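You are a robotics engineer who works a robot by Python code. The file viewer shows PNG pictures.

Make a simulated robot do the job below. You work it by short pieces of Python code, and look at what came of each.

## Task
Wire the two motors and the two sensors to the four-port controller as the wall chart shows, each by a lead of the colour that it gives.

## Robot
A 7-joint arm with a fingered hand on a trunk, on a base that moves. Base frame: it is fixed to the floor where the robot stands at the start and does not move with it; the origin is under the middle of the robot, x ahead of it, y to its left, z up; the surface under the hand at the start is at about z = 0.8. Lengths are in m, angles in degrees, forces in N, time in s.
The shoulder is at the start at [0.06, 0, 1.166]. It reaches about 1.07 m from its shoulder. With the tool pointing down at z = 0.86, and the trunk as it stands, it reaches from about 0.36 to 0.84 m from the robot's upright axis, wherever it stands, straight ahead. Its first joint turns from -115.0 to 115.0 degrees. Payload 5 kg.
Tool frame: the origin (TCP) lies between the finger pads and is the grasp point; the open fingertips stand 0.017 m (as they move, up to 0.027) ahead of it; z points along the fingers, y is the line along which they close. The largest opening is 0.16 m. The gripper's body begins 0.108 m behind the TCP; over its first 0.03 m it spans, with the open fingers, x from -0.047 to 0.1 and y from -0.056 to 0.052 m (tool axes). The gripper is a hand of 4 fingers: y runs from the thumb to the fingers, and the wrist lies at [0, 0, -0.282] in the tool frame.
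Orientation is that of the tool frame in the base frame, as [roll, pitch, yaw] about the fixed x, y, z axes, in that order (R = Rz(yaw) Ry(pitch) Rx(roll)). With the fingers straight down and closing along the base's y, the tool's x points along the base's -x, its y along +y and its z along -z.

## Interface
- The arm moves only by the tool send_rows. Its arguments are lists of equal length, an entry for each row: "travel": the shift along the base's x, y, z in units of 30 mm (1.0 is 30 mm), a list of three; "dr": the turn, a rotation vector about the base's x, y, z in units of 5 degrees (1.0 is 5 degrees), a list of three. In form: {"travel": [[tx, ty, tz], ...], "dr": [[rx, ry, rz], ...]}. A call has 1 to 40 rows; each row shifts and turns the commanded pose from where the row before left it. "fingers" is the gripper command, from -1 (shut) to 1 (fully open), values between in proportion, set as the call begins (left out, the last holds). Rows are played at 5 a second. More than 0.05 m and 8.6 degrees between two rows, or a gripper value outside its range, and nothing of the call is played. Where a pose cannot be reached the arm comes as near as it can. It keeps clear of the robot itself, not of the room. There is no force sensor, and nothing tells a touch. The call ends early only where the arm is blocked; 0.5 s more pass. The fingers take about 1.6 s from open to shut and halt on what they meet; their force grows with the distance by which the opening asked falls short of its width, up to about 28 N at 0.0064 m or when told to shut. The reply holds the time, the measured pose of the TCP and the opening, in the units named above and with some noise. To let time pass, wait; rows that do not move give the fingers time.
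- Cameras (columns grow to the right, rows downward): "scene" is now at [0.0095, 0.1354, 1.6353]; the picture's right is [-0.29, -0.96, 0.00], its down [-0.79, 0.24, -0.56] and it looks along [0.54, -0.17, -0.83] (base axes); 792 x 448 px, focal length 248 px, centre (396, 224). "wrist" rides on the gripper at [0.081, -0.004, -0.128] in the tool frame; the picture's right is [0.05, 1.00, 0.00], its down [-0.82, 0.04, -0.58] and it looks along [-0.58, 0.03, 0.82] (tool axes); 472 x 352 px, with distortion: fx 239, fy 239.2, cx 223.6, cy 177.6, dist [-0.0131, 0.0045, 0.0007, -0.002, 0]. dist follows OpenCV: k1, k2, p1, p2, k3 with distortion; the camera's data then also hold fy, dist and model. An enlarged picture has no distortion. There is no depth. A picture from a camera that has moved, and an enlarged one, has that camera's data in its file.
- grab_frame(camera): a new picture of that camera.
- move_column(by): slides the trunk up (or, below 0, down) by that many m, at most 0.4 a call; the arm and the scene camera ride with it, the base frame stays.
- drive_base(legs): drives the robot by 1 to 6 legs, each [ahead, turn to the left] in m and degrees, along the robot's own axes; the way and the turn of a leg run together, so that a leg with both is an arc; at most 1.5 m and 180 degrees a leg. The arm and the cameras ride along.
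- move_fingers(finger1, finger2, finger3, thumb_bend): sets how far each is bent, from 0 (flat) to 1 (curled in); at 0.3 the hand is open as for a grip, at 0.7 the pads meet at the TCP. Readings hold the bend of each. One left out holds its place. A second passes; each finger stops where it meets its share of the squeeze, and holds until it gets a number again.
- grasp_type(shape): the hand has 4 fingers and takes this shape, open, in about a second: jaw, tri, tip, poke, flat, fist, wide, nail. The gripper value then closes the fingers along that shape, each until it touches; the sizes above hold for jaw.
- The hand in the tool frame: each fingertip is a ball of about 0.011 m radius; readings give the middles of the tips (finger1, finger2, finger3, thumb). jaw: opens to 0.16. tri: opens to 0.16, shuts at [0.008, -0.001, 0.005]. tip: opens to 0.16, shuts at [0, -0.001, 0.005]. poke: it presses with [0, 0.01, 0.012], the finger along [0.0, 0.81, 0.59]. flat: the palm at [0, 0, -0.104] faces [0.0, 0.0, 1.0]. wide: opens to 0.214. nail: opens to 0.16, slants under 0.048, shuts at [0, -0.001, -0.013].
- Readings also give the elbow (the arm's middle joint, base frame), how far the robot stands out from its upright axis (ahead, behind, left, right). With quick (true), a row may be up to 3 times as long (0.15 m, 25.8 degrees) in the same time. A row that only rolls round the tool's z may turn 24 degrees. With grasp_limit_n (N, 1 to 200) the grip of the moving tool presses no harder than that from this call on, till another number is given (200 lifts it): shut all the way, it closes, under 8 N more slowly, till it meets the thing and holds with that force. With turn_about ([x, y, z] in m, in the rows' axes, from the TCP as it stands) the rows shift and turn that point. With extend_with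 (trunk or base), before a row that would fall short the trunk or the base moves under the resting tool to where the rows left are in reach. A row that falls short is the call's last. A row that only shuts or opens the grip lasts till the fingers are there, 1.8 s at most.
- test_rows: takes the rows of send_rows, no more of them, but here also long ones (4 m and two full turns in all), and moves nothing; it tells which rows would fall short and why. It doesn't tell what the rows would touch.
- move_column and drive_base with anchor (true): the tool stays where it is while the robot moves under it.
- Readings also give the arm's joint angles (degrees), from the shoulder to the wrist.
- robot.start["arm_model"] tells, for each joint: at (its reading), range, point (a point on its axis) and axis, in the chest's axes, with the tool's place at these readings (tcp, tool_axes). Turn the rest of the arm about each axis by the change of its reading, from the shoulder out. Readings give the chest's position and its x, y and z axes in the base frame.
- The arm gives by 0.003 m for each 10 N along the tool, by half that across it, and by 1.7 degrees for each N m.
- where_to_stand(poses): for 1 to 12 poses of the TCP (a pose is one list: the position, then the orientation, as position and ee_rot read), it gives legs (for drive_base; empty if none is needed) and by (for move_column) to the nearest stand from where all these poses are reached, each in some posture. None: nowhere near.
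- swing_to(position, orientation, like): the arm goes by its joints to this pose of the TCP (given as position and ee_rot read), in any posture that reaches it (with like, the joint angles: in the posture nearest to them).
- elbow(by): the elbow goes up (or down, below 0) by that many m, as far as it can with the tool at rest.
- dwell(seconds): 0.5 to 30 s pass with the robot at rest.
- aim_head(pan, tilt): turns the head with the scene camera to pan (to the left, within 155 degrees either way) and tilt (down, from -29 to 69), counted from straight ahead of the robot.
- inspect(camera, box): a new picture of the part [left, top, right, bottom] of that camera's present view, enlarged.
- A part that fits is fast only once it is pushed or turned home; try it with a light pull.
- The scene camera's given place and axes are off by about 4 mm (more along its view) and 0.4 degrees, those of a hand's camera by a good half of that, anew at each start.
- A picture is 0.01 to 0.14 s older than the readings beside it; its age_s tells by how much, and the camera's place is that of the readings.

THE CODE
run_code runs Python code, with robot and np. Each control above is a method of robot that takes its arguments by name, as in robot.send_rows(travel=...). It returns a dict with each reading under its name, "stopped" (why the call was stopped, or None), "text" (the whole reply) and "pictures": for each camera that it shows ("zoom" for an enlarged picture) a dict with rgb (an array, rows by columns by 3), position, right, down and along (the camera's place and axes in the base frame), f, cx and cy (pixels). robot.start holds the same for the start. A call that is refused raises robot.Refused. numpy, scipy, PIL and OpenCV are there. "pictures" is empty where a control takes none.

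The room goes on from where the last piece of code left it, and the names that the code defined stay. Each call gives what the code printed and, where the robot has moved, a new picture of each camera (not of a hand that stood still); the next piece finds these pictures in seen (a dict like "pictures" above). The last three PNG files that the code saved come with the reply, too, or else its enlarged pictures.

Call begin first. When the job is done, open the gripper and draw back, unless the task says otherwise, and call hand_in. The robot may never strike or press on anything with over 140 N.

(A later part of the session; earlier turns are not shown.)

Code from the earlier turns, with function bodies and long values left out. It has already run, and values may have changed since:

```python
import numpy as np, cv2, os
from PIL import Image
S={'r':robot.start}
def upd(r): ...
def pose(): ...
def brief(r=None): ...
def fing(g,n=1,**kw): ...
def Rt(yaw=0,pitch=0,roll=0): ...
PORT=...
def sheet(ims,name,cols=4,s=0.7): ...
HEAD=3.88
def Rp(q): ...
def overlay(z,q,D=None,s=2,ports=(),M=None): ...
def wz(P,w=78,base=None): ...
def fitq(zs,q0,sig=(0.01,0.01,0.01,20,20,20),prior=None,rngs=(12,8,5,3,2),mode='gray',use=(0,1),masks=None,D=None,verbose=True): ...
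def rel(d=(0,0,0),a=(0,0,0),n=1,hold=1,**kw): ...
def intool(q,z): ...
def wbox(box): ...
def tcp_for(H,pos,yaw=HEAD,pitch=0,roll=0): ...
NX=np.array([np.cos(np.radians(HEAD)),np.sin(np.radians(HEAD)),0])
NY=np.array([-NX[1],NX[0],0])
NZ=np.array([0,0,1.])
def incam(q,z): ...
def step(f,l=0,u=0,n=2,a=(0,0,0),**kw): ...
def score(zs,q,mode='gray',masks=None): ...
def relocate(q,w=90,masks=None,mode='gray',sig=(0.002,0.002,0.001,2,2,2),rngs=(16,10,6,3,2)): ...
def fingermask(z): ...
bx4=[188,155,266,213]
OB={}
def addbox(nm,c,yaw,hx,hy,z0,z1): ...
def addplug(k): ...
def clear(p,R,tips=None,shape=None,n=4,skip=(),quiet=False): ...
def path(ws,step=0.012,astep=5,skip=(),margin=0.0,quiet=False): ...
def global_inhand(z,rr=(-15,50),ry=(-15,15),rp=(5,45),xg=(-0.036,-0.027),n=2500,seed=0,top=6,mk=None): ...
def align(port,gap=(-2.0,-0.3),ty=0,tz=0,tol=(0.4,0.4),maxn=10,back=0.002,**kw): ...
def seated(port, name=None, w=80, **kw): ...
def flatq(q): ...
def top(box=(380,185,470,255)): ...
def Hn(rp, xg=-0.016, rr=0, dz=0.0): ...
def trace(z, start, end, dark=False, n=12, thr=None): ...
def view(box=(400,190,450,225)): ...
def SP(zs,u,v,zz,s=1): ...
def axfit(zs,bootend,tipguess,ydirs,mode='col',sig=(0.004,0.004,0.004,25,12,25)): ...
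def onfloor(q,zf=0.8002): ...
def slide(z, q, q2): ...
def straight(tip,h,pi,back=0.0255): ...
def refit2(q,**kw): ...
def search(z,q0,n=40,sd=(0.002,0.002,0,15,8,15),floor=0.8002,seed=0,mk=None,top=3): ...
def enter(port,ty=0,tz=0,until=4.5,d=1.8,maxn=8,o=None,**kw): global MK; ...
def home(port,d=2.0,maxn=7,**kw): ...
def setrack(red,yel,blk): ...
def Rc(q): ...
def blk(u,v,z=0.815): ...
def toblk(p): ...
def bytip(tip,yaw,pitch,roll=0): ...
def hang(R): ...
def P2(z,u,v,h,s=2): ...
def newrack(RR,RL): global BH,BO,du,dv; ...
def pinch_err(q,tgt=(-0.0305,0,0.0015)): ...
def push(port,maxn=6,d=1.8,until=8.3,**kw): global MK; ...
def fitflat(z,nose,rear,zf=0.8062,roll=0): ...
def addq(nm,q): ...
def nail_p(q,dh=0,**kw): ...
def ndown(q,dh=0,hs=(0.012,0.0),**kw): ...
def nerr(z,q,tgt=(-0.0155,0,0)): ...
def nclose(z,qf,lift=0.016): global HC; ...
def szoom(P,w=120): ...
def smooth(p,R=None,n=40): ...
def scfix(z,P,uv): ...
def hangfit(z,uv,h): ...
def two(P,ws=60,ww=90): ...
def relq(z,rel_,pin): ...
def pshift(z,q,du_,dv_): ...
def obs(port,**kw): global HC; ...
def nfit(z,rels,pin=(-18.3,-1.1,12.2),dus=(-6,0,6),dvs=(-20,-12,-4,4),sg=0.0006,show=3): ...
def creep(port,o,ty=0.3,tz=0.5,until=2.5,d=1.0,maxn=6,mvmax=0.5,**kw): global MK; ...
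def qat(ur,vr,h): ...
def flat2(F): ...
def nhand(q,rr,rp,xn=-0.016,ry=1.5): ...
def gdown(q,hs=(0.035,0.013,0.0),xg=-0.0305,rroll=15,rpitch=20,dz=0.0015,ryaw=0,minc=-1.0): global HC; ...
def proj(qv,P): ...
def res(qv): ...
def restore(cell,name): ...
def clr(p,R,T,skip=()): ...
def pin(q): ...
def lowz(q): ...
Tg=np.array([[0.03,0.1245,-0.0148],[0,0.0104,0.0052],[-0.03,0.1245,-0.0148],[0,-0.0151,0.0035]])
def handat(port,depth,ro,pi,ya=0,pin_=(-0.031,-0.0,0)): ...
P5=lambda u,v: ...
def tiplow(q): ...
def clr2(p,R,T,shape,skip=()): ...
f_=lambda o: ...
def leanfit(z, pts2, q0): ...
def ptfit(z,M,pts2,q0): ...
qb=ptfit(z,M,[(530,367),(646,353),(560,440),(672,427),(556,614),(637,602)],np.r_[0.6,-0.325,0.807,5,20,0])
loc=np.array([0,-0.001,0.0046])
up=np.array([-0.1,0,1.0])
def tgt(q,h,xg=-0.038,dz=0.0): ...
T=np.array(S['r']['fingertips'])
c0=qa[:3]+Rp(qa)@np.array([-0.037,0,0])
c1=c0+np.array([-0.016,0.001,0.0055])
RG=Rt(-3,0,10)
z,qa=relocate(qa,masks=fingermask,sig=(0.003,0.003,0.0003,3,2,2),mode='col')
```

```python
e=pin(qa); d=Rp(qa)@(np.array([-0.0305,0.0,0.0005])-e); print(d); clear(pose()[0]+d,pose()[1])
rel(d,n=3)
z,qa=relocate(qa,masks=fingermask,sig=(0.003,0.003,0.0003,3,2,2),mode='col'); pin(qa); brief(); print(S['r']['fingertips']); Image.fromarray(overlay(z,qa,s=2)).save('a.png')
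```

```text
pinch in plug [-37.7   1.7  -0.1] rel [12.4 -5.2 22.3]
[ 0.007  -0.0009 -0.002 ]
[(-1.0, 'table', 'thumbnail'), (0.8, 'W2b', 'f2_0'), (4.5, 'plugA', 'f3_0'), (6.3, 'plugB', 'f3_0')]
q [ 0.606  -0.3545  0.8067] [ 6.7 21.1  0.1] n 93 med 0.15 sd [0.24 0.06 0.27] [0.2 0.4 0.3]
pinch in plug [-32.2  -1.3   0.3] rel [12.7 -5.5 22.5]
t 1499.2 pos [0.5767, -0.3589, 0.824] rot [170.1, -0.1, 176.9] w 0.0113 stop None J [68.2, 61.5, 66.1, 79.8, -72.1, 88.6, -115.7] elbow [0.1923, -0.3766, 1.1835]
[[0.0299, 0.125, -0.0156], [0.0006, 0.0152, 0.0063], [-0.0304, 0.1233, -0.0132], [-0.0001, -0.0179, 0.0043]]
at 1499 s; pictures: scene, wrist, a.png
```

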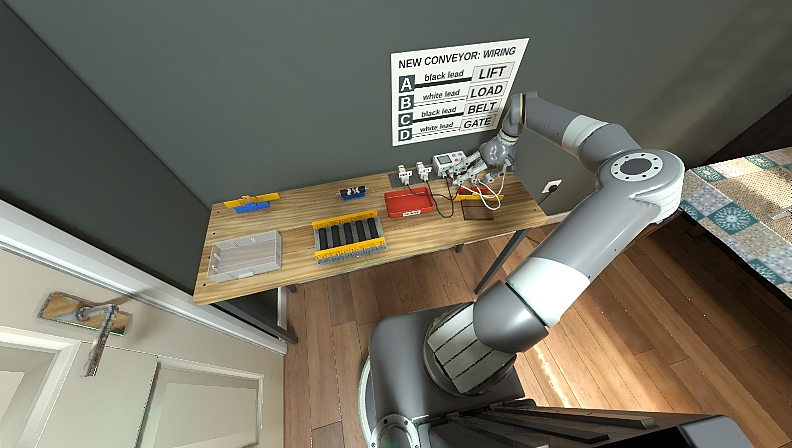

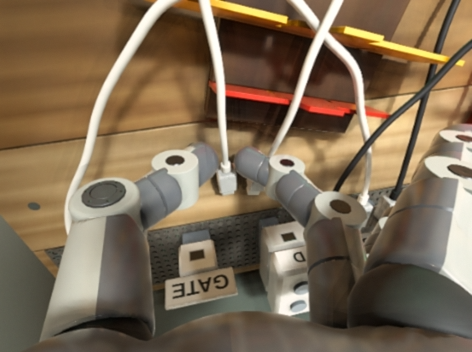

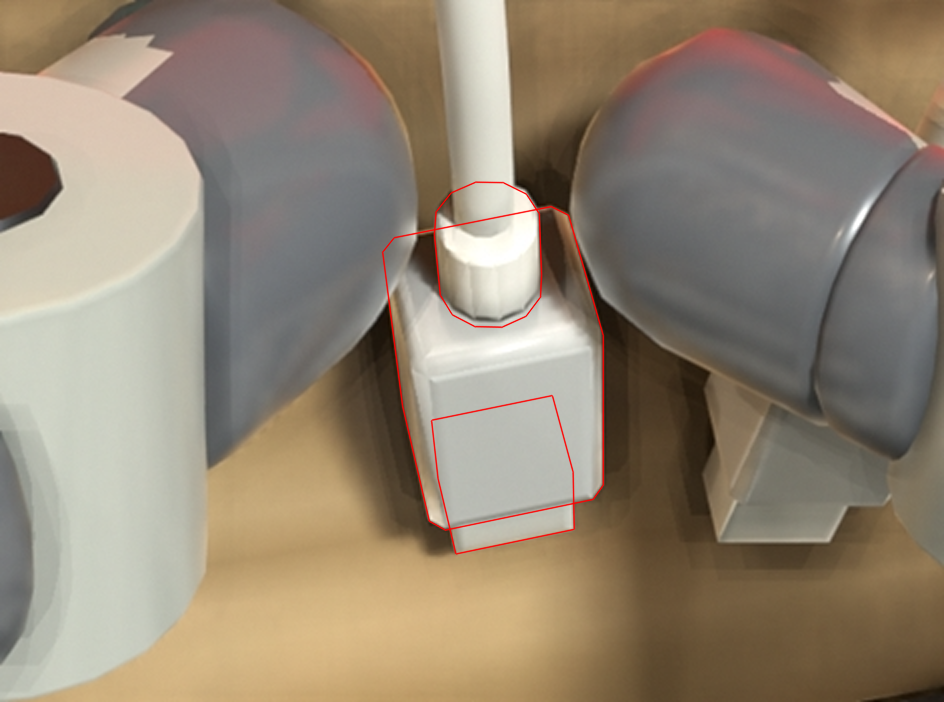

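```python
e=pin(qa); d=Rp(qa)@(np.array([-0.0295,-0.0005,0.0003])-e); print(d)
rel(d,[0,0,3],n=2,grasp_limit_n=6)
z,qa=relocate(qa,masks=fingermask,sig=(0.003,0.003,0.0003,3,2,2),mode='col'); pin(qa); brief(); print(S['r']['fingertips']); Image.fromarray(overlay(z,qa,s=2)).save('a.png')
```

```text
pinch in plug [-32.2  -1.3   0.3] rel [12.7 -5.5 22.5]
[ 0.0024  0.0011 -0.0009]
q [ 0.6073 -0.3535  0.8068] [ 7.2 20.9  1.1] n 84 med 0.07 sd [0.24 0.07 0.28] [0.2 0.4 0.4]
pinch in plug [-28.   -1.3   0.1] rel [10.9 -2.9 21.7]
t 1500.3 pos [0.5817, -0.358, 0.8223] rot [169.9, -0.1, -179.9] w 0.011 stop None J [67.1, 61.9, 65.6, 78.5, -72.4, 89.6, -119.2] elbow [0.1995, -0.3733, 1.1827]
[[0.0299, 0.125, -0.0156], [0.0006, 0.0152, 0.0063], [-0.0304, 0.1233, -0.0132], [-0.0002, -0.0172, 0.0043]]
at 1500 s; pictures: scene, wrist, a.png
```

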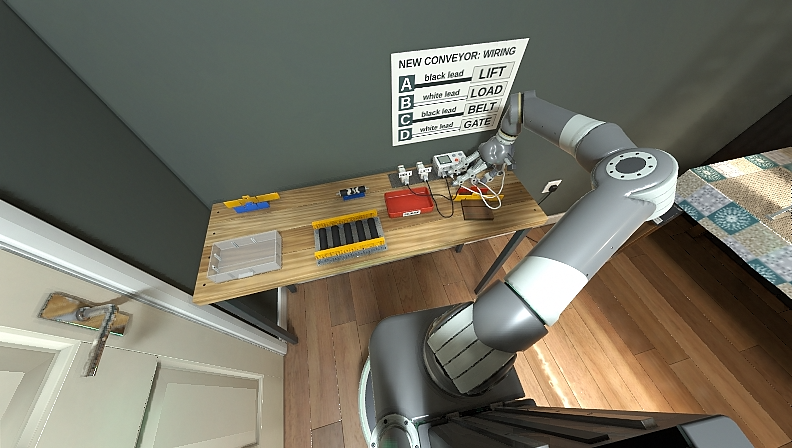

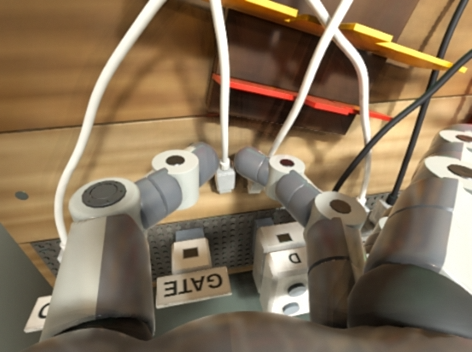

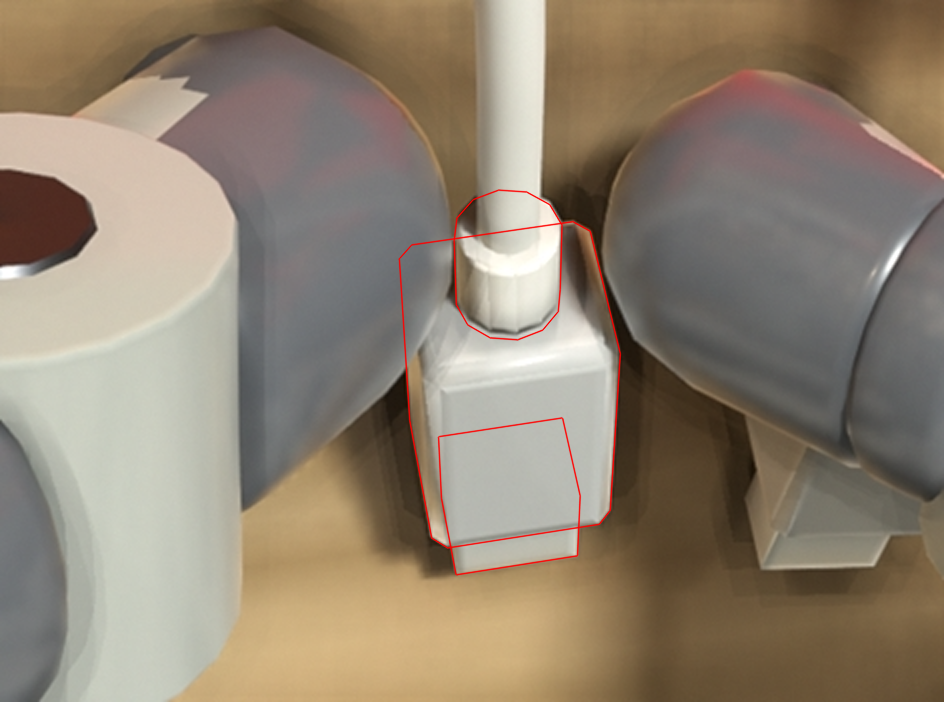

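```python
r=upd(robot.move_fingers(finger1=0,finger2=0.78,finger3=0,thumb_bend=0.76)); print(r['bend'],r['fingertips'])
ims=[wbox(bx4)['rgb']]
rel([0,0,0.015],n=3)
z=wbox(bx4); q=global_inhand(z,rr=(-5,25),ry=(-12,12),rp=(10,45),xg=(-0.035,-0.026),n=2000); HC=incam(q,z); H=intool(q,z); print(np.round(q,4)); brief(); print(S['r']['fingertips'])
ims.append(overlay(z,q,s=1)); sheet(ims,'a.png',2,1.9)
```

```text
[0.01, 0.7, 0.01, 0.68] [[0.0299, 0.125, -0.0156], [0.0004, 0.0115, 0.004], [-0.0296, 0.1249, -0.0155], [0.0005, -0.0125, 0.0022]]
0.98 rel roll,yaw,pitch [ 8.6 -2.  23.8] pinch in plug [-26.7  -1.4  -1.5] dep 182.6
0.98 rel roll,yaw,pitch [ 8.7 -2.  23.9] pinch in plug [-26.8  -1.4  -1.4] dep 182.7
0.98 rel roll,yaw,pitch [ 8.7 -2.  23.9] pinch in plug [-26.9  -1.4  -1.4] dep 182.9
[ 0.6074 -0.3535  0.8234  6.6011 23.1419  3.3974]
t 1502.5 pos [0.583, -0.3584, 0.8355] rot [169.8, -0.1, 180.0] w 0.1259 stop None J [67.0, 60.7, 65.8, 77.9, -71.8, 90.9, -120.2] elbow [0.1956, -0.3682, 1.1883]
[[0.0299, 0.125, -0.0156], [0.0004, 0.0115, 0.004], [-0.0296, 0.1249, -0.0155], [0.0005, -0.0125, 0.0022]]
at 1503 s; pictures: scene, wrist, a.png
```

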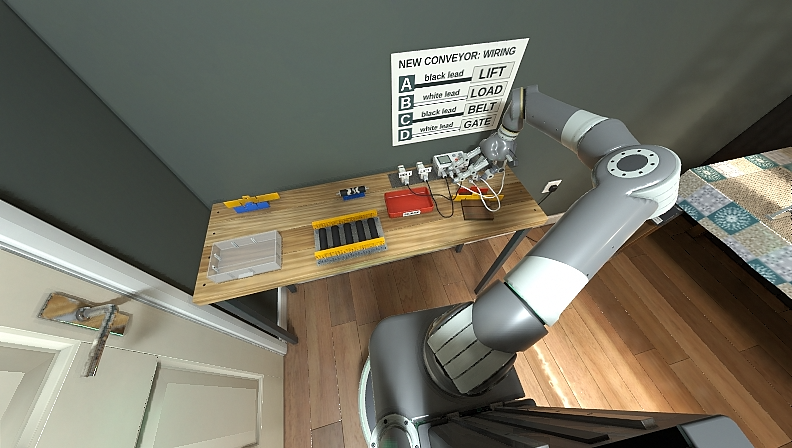

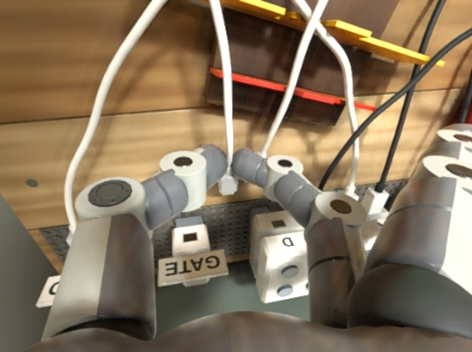

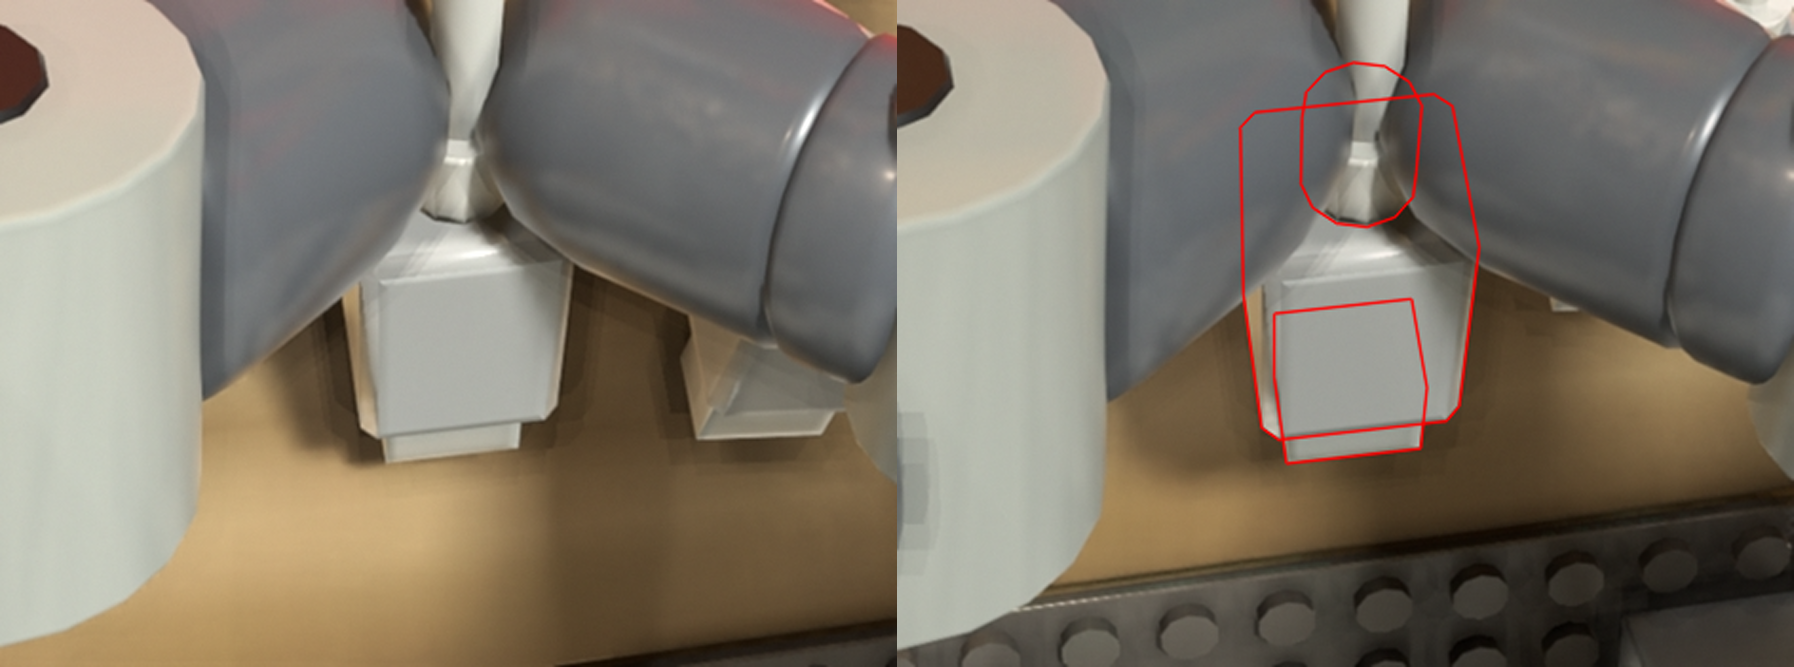

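```python
MK=fingermask; FIXDEP=0.183; OPT=dict(bxx=bx4,lw=110)
for d,dz in [(0.021,0.008),(0.009,0),(-0.0005,0)]:
    p,R=tcp_for(H,PORT['GATE']-NX*d+NZ*dz,roll=1); print(d,np.round(p,4),hang(R)); clear(p,R,n=5)
p,R=tcp_for(H,PORT['GATE']-NX*0.021+NZ*0.008,roll=1); p0,R0=pose()
path([(p0+[0,-0.005,0.02],Rt(0,8,10)),(p+[-0.004,0,0.015],R),(p,R)],step=0.006,astep=3); rel()
o=obs('GATE',**OPT); o=obs('GATE',**OPT); Image.fromarray(S['ov']).save('a.png'); Image.fromarray(S['zl']['rgb']).save('b.png')
```

```text
0.021 [ 0.5975 -0.3887  0.8456] [-2.3 23.2 10.4]
[(20.9, 'ctrl', 'f3_0'), (21.6, 'red', 'f1_0'), (25.3, 'table', 'thumbnail'), (28.5, 'redtab', 'f1_drum1'), (32.4, 'W2b', 'f2_0')]
0.009 [ 0.6095 -0.3879  0.8376] [-2.3 23.2 10.4]
[(6.9, 'ctrl', 'f3_0'), (17.3, 'table', 'thumbnail'), (19.2, 'red', 'f1_0'), (23.8, 'bootLOAD', 'thumb1'), (23.9, 'GATE', 'f2_0')]
-0.0005 [ 0.619  -0.3873  0.8376] [-2.3 23.2 10.4]
[(3.2, 'ctrl', 'f3_0'), (14.4, 'GATE', 'f2_0'), (17.3, 'table', 'thumbnail'), (18.0, 'bootB', 'f1_0'), (19.2, 'GATElab', 'f2_drum1')]
t 1505.6 pos [0.5966, -0.3879, 0.8454] rot [169.7, 23.1, 177.6] w 0.1258 stop None J [84.6, 64.0, 77.0, 93.4, -70.3, 62.6, -109.3] elbow [0.0983, -0.4124, 1.1743]
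tip [-9.94  0.63  9.03] rigid [-9.87  0.72  8.98] ypr [-0.2  0.3  0.5] moved 0.08 dep 182.4 fix [-0.1 -0.5  0.1] ncc 1.0
tip [-9.57  0.67  8.85] rigid [-9.44  0.68  8.76] ypr [-0.2  0.4  0.5] moved 0.02 dep 182.8 fix [-0.1 -0.5  0.1] ncc 1.0
at 1506 s; pictures: scene, wrist, a.png, b.png
```

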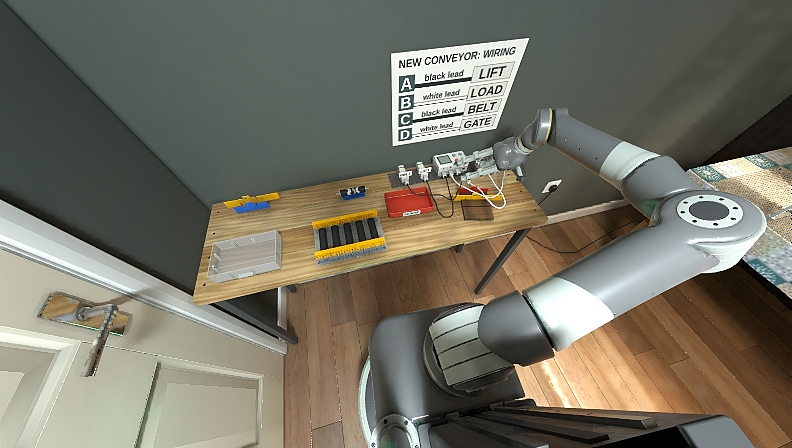

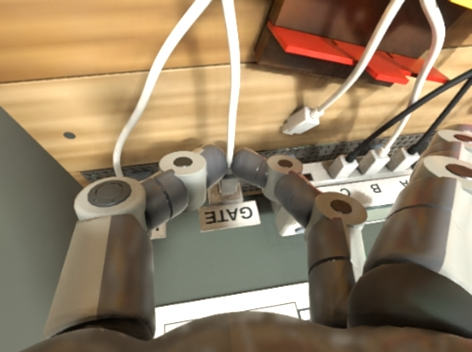

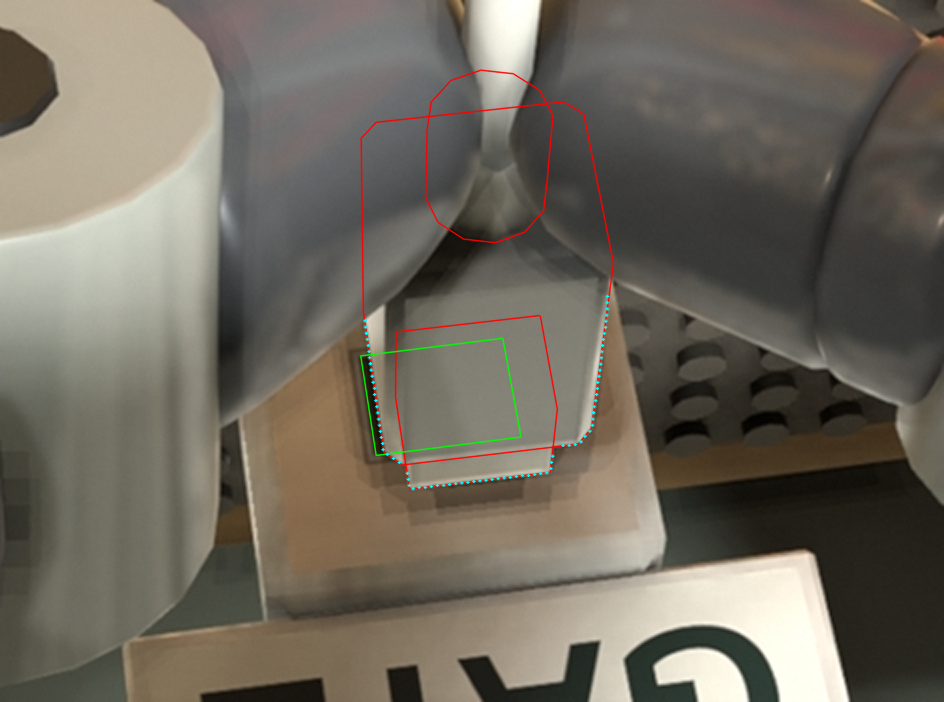

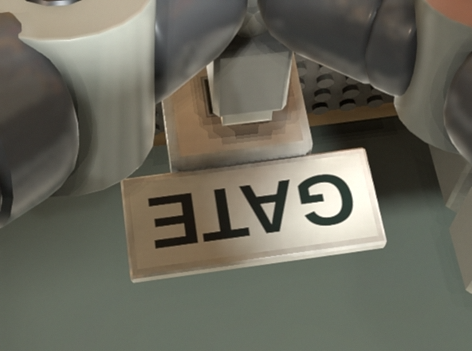

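```python
o,ok=align('GATE',tz=0.3,gap=(-2.0,-0.8),tol=(0.3,0.4),**OPT); print(o,ok)
Image.fromarray(S['ov']).save('a.png'); print(S['r']['fingertips'])
```

```text
tip [-9.57  0.67  8.84] rigid [-9.43  0.68  8.77] ypr [-0.2  0.4  0.5] moved 0.0 dep 182.8 fix [-0.1 -0.5  0.1] ncc 1.0
tip [-5.38  1.18  1.63] rigid [-5.3   1.21  1.59] ypr [-0.3  0.5  0.5] moved 0.01 dep 182.9 fix [0.4 0.2 0.8] ncc 1.0
tip [-1.85 -1.21  1.5 ] rigid [-1.84 -1.23  1.48] ypr [-0.3  0.4  0.5] moved 0.02 dep 183.0 fix [-0.7 -1.   0.3] ncc 1.0
tip [-1.19  0.57  1.03] rigid [-1.2   0.56  1.06] ypr [-0.2  0.4  0.5] moved 0.03 dep 183.0 fix [0.2 0.5 0.8] ncc 1.0
tip [-1.3   0.28  1.69] rigid [-1.26  0.31  1.72] ypr [-0.3  0.6  0.5] moved 0.03 dep 183.0 fix [0.5 0.1 0.1] ncc 1.0
tip [-1.56 -0.19  0.1 ] rigid [-1.53 -0.19  0.01] ypr [-0.4  0.2  0.4] moved 0.02 dep 183.0 fix [0.4 0.8 1.2] ncc 1.0
[-1.5557 -0.1936  0.1037] True
[[0.0299, 0.125, -0.0156], [-0.0003, 0.0133, 0.0031], [-0.0296, 0.1249, -0.0155], [-0.0005, -0.012, 0.0008]]
at 1510 s; pictures: scene, wrist, a.png
```

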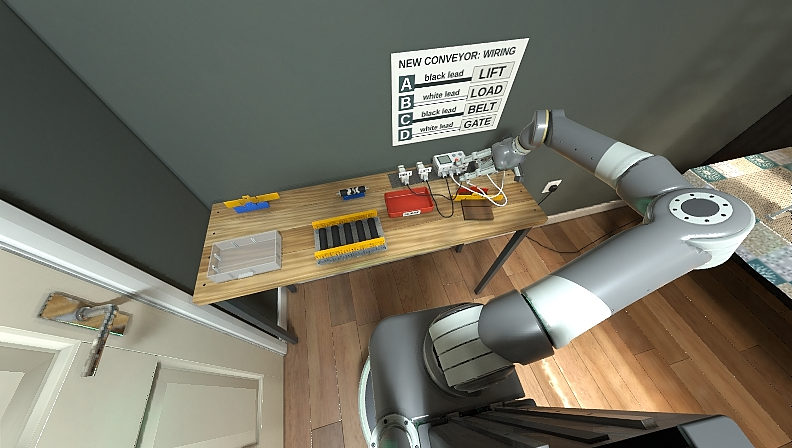

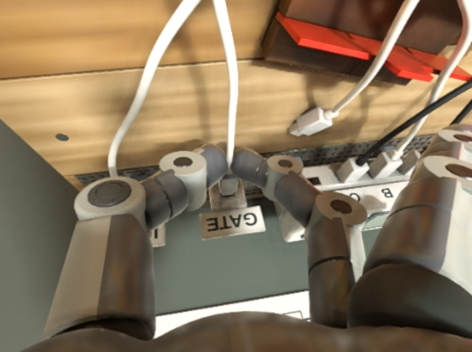

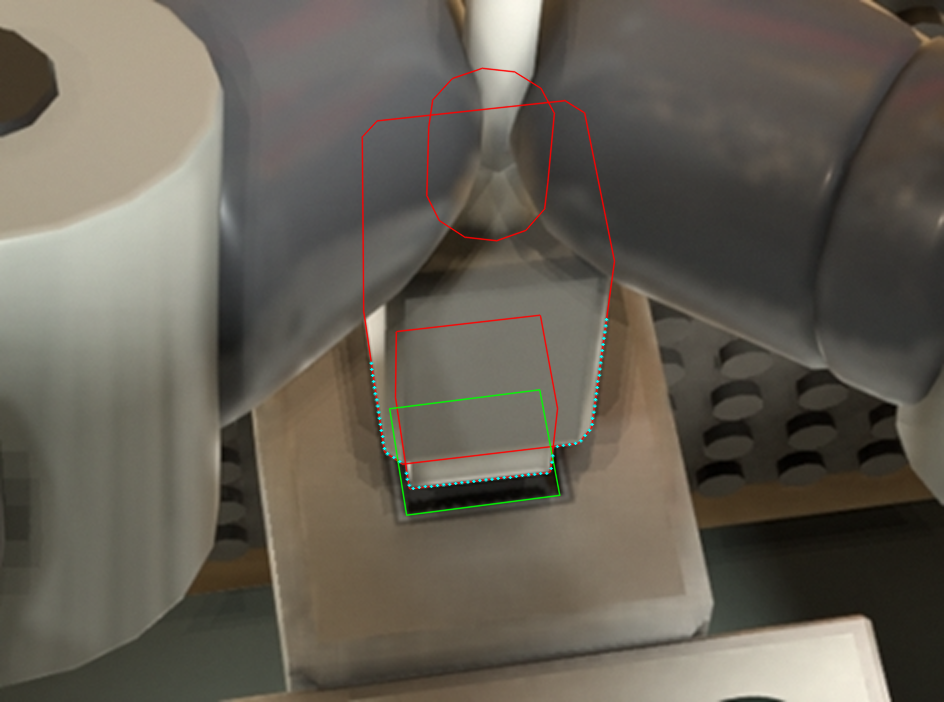

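```python
o=creep('GATE',o,ty=0.0,tz=0.3,until=2.5,d=1.1,maxn=5,mvmax=0.7,**OPT); print(o)
```

```text
tip [-1.24  0.82  0.01] rigid [-1.18  0.82 -0.02] ypr [-0.3  0.3  0.4] moved 0.01 dep 182.9 fix [-0.5  0.2 -0.6] ncc 1.0
tip [-0.38 -0.05  0.42] rigid [-0.23  0.26  0.77] ypr [-0.8  0.7  0.5] moved 0.39 dep 183.0 fix [ 0.6 -0.7 -0.1] ncc 1.0
tip [ 0.47 -0.03  0.37] rigid [0.5  0.64 0.41] ypr [-1.8  0.9  0.4] moved 0.51 dep 182.9 fix [ 0.3 -0.7  1.8] ncc 1.0
tip [ 1.06 -0.06  0.3 ] rigid [ 1.04 -0.53  0.3 ] ypr [-1.4  0.8  0.6] moved 0.4 dep 183.1 fix [ 0.3 -0.7  1.8] ncc 1.0
tip [ 1.66 -0.05  0.22] rigid [1.7  0.62 0.15] ypr [-2.5  0.8  0.6] moved 0.5 dep 182.9 fix [0.7 0.6 1.1] ncc 1.0
[ 1.6618 -0.0546  0.2186]
at 1513 s; pictures: scene, wrist, a.png
```

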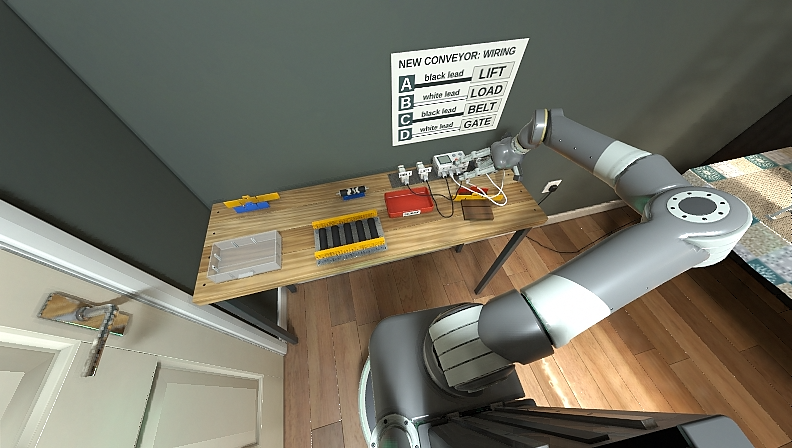

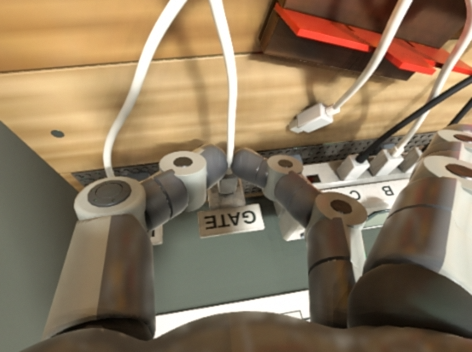

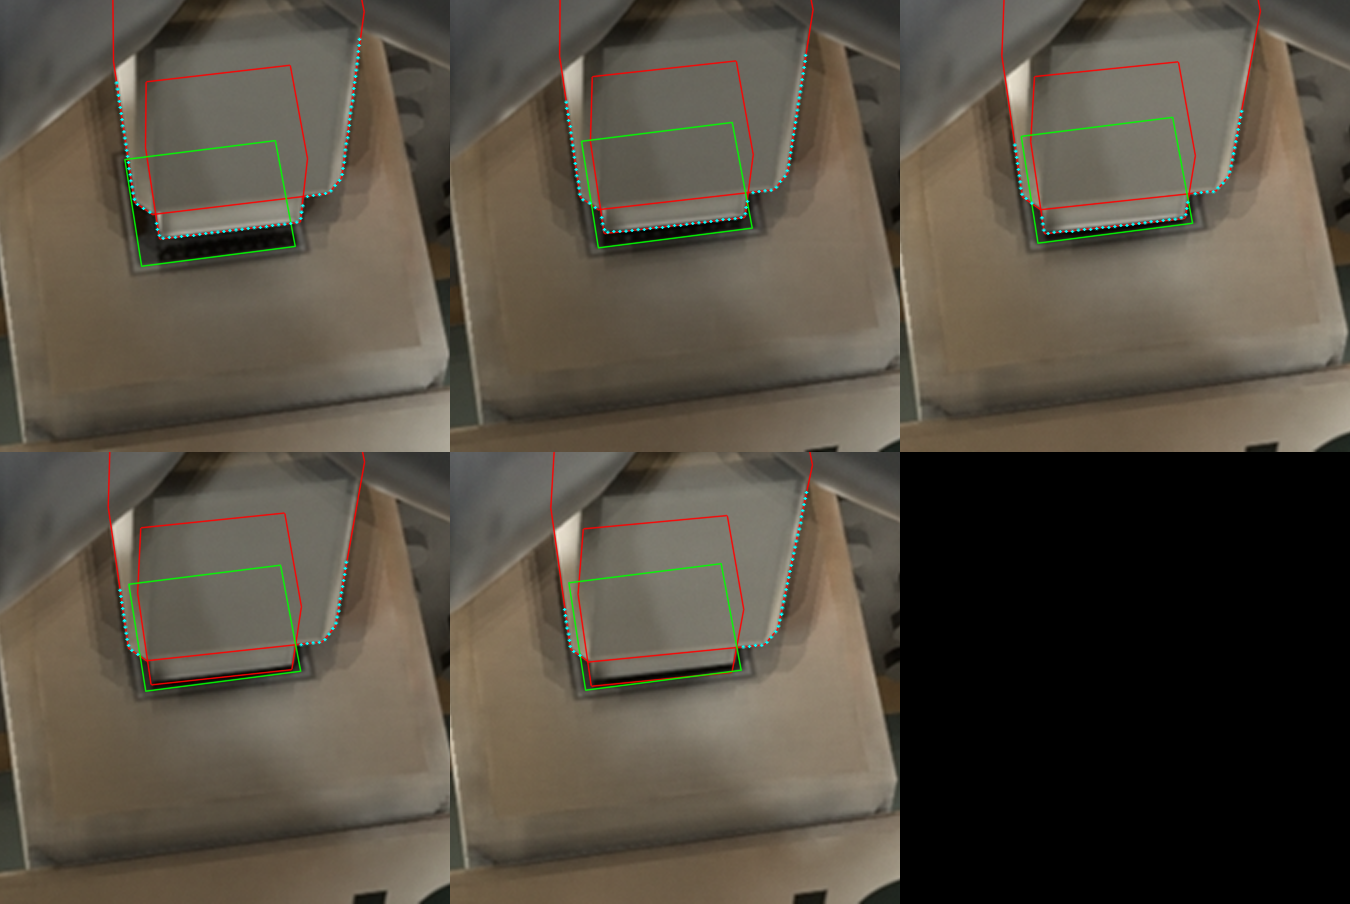

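```python
o=push('GATE',maxn=4,**OPT); print(o, S['r']['fingertips'])
sheet([cv2.resize(S['ov'],None,fx=0.5,fy=0.5),seated('GATE')],'a.png',2,1.9)
```

```text
tip [ 1.72 -0.06  0.2 ] rigid [ 1.75 -0.05  0.17] ypr [-2.5  0.8  0.7] moved 0.01 dep 183.0 fix [0.7 0.6 1.1] ncc 1.0
tip [ 3.14 -0.19  0.67] rigid [ 3.4  -0.81  1.28] ypr [-1.9  0.6  0.5] moved 0.88 dep 183.1 fix [-0.5 -0.2  0.4] ncc 1.0
tip [ 4.04 -2.04  0.74] rigid [ 4.26 -1.88  0.96] ypr [-3.6  0.7 -1.2] moved 0.33 dep 182.9 fix [ 0.1 -0.7  0.7] ncc 0.99
tip [ 4.87 -2.78 -0.04] rigid [ 4.75 -2.71 -0.42] ypr [-4.7  0.9 -0.6] moved 0.44 dep 182.9 fix [-1.1 -0.1  0.1] ncc 0.99
tip [ 7.18 -2.44  0.06] rigid [ 7.11 -2.77 -0.16] ypr [-4.1  0.8 -2.4] moved 0.34 dep 183.0 fix [ 0.1 -0.7 -0.1] ncc 0.99
[ 7.1786 -2.4413  0.0592] [[0.0299, 0.125, -0.0156], [-0.0003, 0.0133, 0.0031], [-0.0296, 0.1249, -0.0155], [-0.0003, -0.0106, 0.0009]]
GATE depth [7.68 0.04 0.02] score 0.97 ncc 0.99 tcp -32.9
at 1515 s; pictures: scene, wrist, a.png
```

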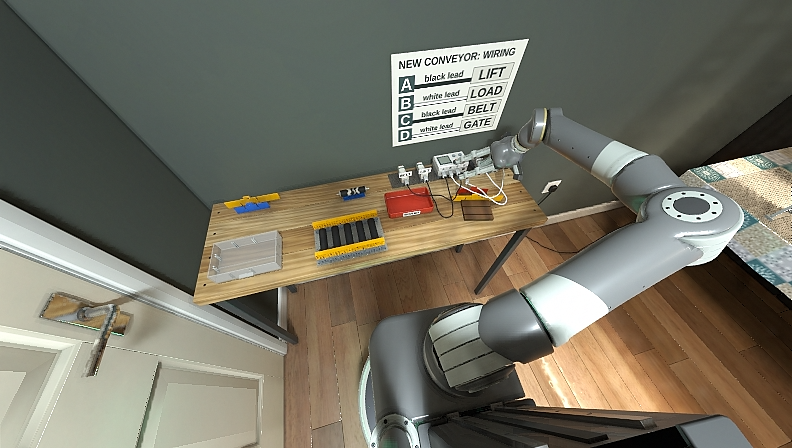

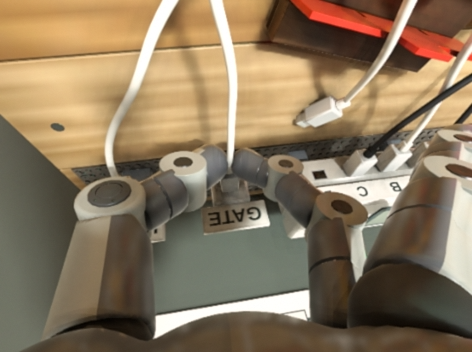

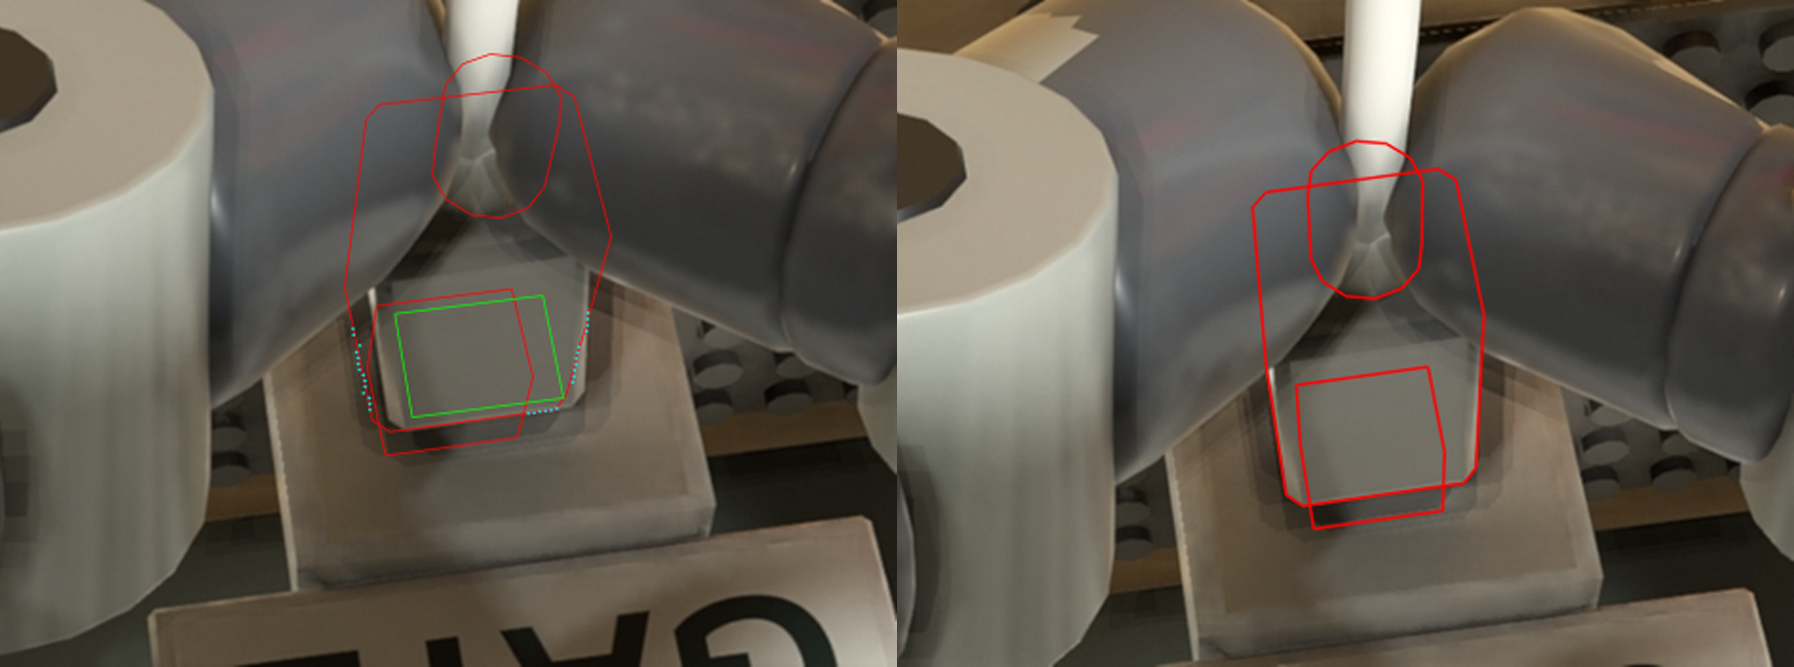

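```python
ims=[]
step(0.8,1.6,0,n=2); ims.append(seated('GATE'))
for k in range(3):
    step(1.5,0,0,n=1); ims.append(seated('GATE'))
print(S['r']['fingertips']); sheet(ims,'a.png',4,1.0)
```

```text
GATE depth [8.79 0.03 0.02] score 0.97 ncc 0.99 tcp -30.3
GATE depth [9.31 0.06 0.  ] score 0.98 ncc 0.99 tcp -29.4
GATE depth [ 9.24 -0.05  0.  ] score 0.99 ncc 0.99 tcp -30.0
GATE depth [ 9.52 -0.07  0.01] score 0.98 ncc 0.99 tcp -29.8
[[0.0299, 0.125, -0.0156], [-0.0003, 0.0133, 0.0031], [-0.0296, 0.1249, -0.0155], [-0.0003, -0.0106, 0.0009]]
at 1518 s; pictures: scene, wrist, a.png
```

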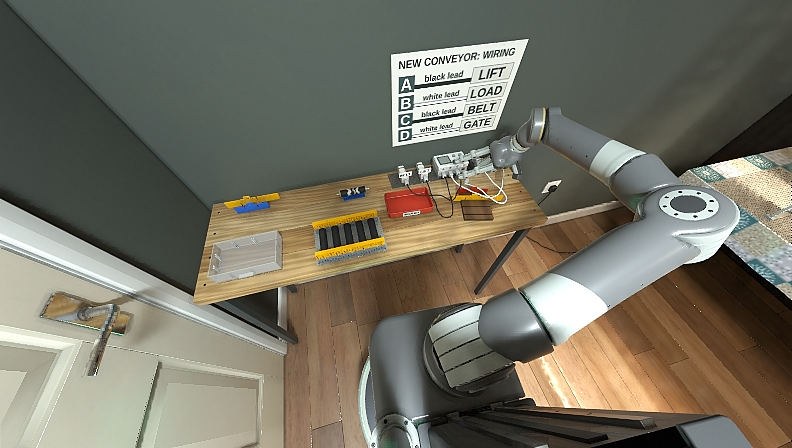

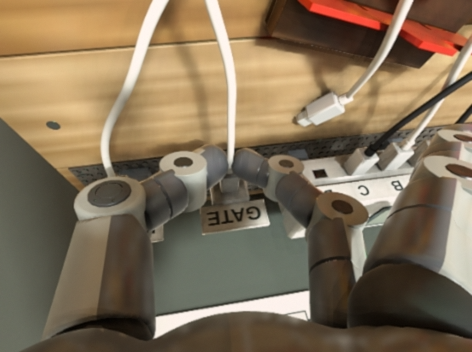

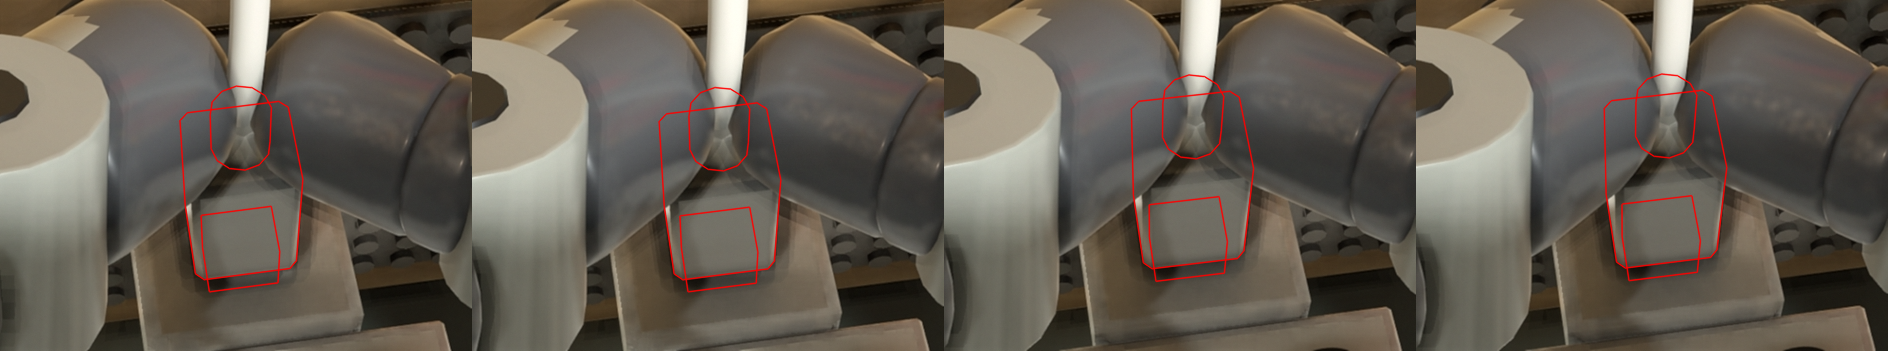

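```python
step(-4,n=2); seated('GATE')
for d in (-2.5,-2.5,-2,-2):
    step(d,n=1,grasp_limit_n=4); im=seated('GATE')
print(S['r']['fingertips'])
r=upd(robot.send_rows(travel=[[0,0,0],[0,0,0.1],[0,0,0.15],[-0.05,0,0.3],[-0.1,0,0.5],[0,0,0]],dr=[[0,0,0]]*6,fingers=-0.87,grasp_limit_n=6))
addplug('GATE'); addbox('bootGATE',PORT['GATE']-NX*0.030,HEAD,0.008,0.0015,0.8345,0.8378)
rel([-0.005,0,0.01],n=2); im2=seated('GATE'); z=wz([0.595,-0.335,0.815],90)
sheet([im,im2],'a.png',2,1.3); sheet([cv2.resize(z['rgb'],None,fx=2,fy=2),szoom([0.55,-0.35,0.83],75)['rgb']],'b.png',2,1.0)
```

```text
GATE depth [ 9.6 -0.1 -0. ] score 0.98 ncc 0.99 tcp -30.5
GATE depth [ 9.29 -0.08 -0.  ] score 0.98 ncc 0.99 tcp -31.1
GATE depth [8.71 0.01 0.01] score 0.98 ncc 0.99 tcp -31.8
GATE depth [8.44 0.07 0.01] score 0.95 ncc 0.99 tcp -32.4
GATE depth [6.77 0.06 0.01] score 0.95 ncc 1.0 tcp -35.8
[[0.0299, 0.125, -0.0156], [-0.0002, 0.0129, 0.0031], [-0.0296, 0.1249, -0.0155], [0.0008, -0.008, -0.0005]]
GATE depth [ 6.91 -0.08  0.12] score 0.88 ncc 0.9 tcp -46.1
at 1524 s; pictures: scene, wrist, a.png, b.png
```

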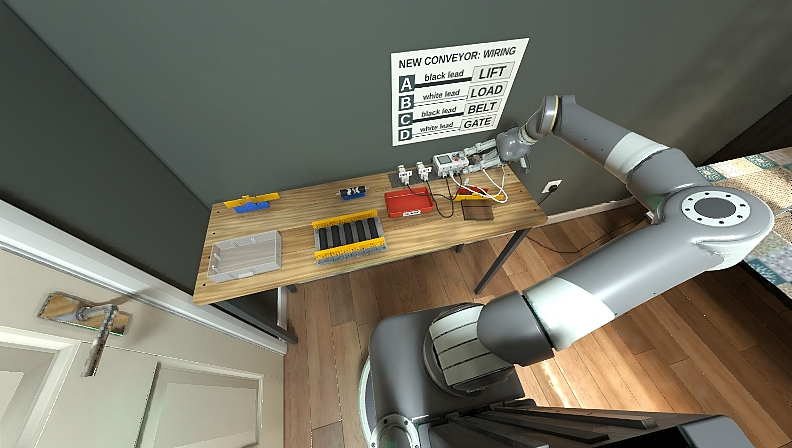

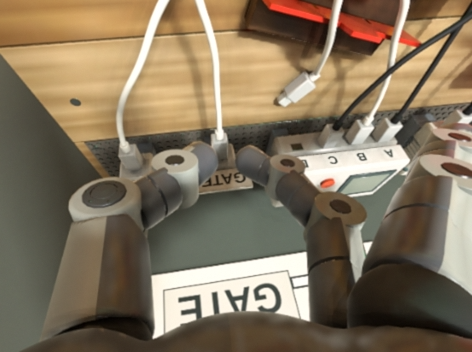

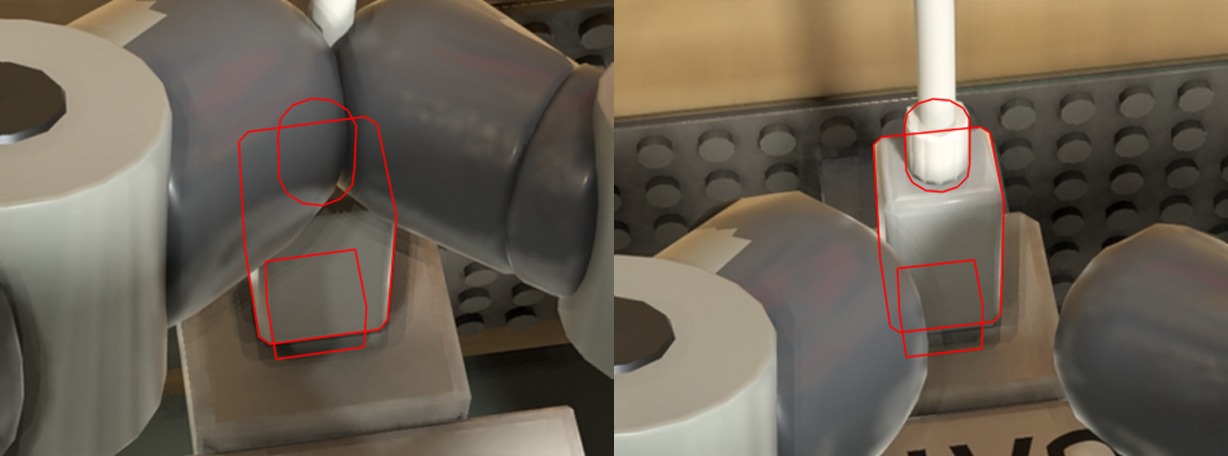

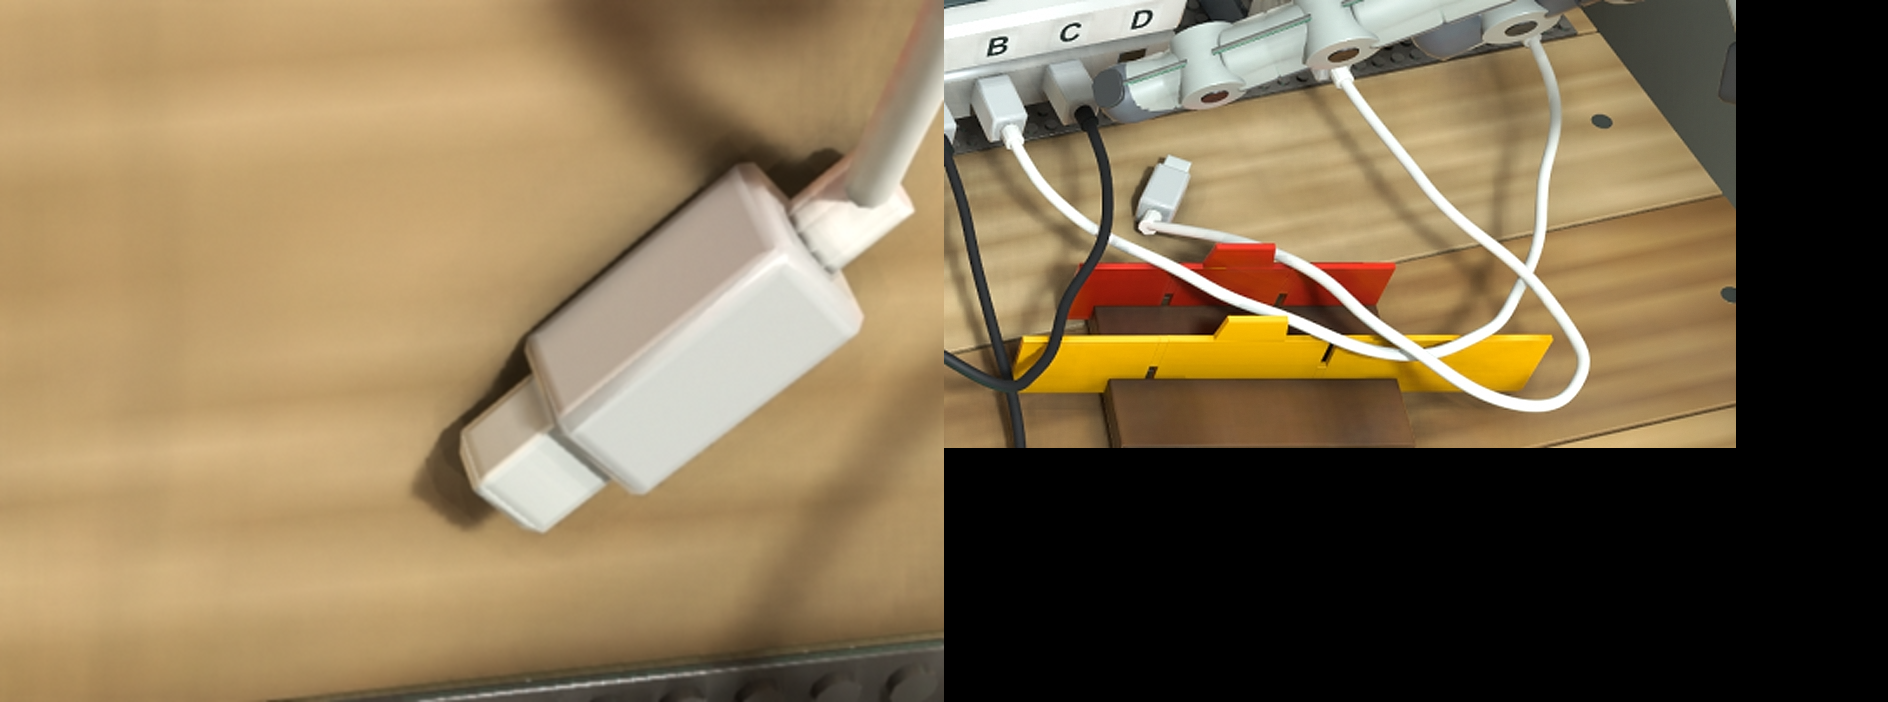

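```python
def seatfit(port,d0=9.0):
    q0=np.r_[PORT[port]+NX*(d0-9)/1000,HEAD,0,0]; z=wz(PORT[port]-NX*0.014,80); mk=fingermask(z); best=None
    for dx,dy in ((0,0),(2,0),(-2,0),(0,1.5),(0,-1.5)):
        qq=q0.copy(); qq[:3]+=(NX*dx+NY*dy)/1000
        try:
            qq=fitq(z,qq,(0.003,0.003,0.0002,1.5,1,2),rngs=(10,5,3,2),mode='col',masks=[mk],use=(0,2),verbose=False); s_=score([z],qq,'col',[mk])
            if best is None or s_>best[0]: best=(s_,qq)
        except Exception as e: pass
    print('seatfit',round(best[0],2),np.round(np.r_[(best[1][:3]-PORT[port])@np.array([NX,NY,NZ]).T*1000,best[1][3:]],1)); return z,best[1]
def fork_down(port,R,d0=9.0,xg=-0.037):
    q=np.r_[PORT[port]+NX*(d0-9)/1000,HEAD,0,0]; T=np.array(S['r']['fingertips']); lc=(T[1]+T[3])/2
    p=q[:3]+NX*xg-R@lc; print('clear at push'); clear(p+NX*0.010,R,skip=('plug'+port,'boot'+port),n=5)
    path([(p+NZ*0.025,R),(p+NZ*0.010,R)],step=0.008,astep=4,skip=('boot'+port,)); rel()
    for h in (0.0,0.0):
        z,q=seatfit(port,d0); e=pin(q); d=Rp(q)@(np.array([xg,0,h])-e)
        if np.linalg.norm(d)>0.016: raise RuntimeError('far')
        if np.abs(d).max()>0.0009: rel(d,n=3)
    z,q=seatfit(port,d0); pin(q); return z,q
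z,q=fork_down('GATE',Rt(0,24,11),d0=7); Image.fromarray(overlay(z,q,s=2)).save('a.png')
```

```text
clear at push
[(11.1, 'ctrl', 'f3_0'), (17.0, 'GATE', 'thumb0'), (18.5, 'table', 'thumbnail'), (19.1, 'bootLOAD', 'thumb1'), (19.9, 'plugLOAD', 'thumb1')]
t 1525.1 pos [0.6042, -0.3852, 0.8501] rot [168.7, 23.7, -179.9] w 0.01 stop None J [83.9, 65.5, 77.8, 90.9, -69.6, 64.8, -114.2] elbow [0.1034, -0.4133, 1.1669]
seatfit 0.68 [-2.6  1.1  0.1  4.  -2.8  1.7]
pinch in plug [-36.6   0.6  10.9] rel [ 8.6  0.1 21.4]
seatfit 0.74 [-2.8  0.3  0.3  4.  -3.1  0.8]
pinch in plug [-36.3  -1.9   2. ] rel [ 9.6  0.  21. ]
seatfit 0.78 [-2.8  0.2  0.2  4.1 -3.2  0.9]
pinch in plug [-36.8  -0.5  -0.6] rel [ 9.4 -0.1 21. ]
at 1527 s; pictures: scene, wrist, a.png
```

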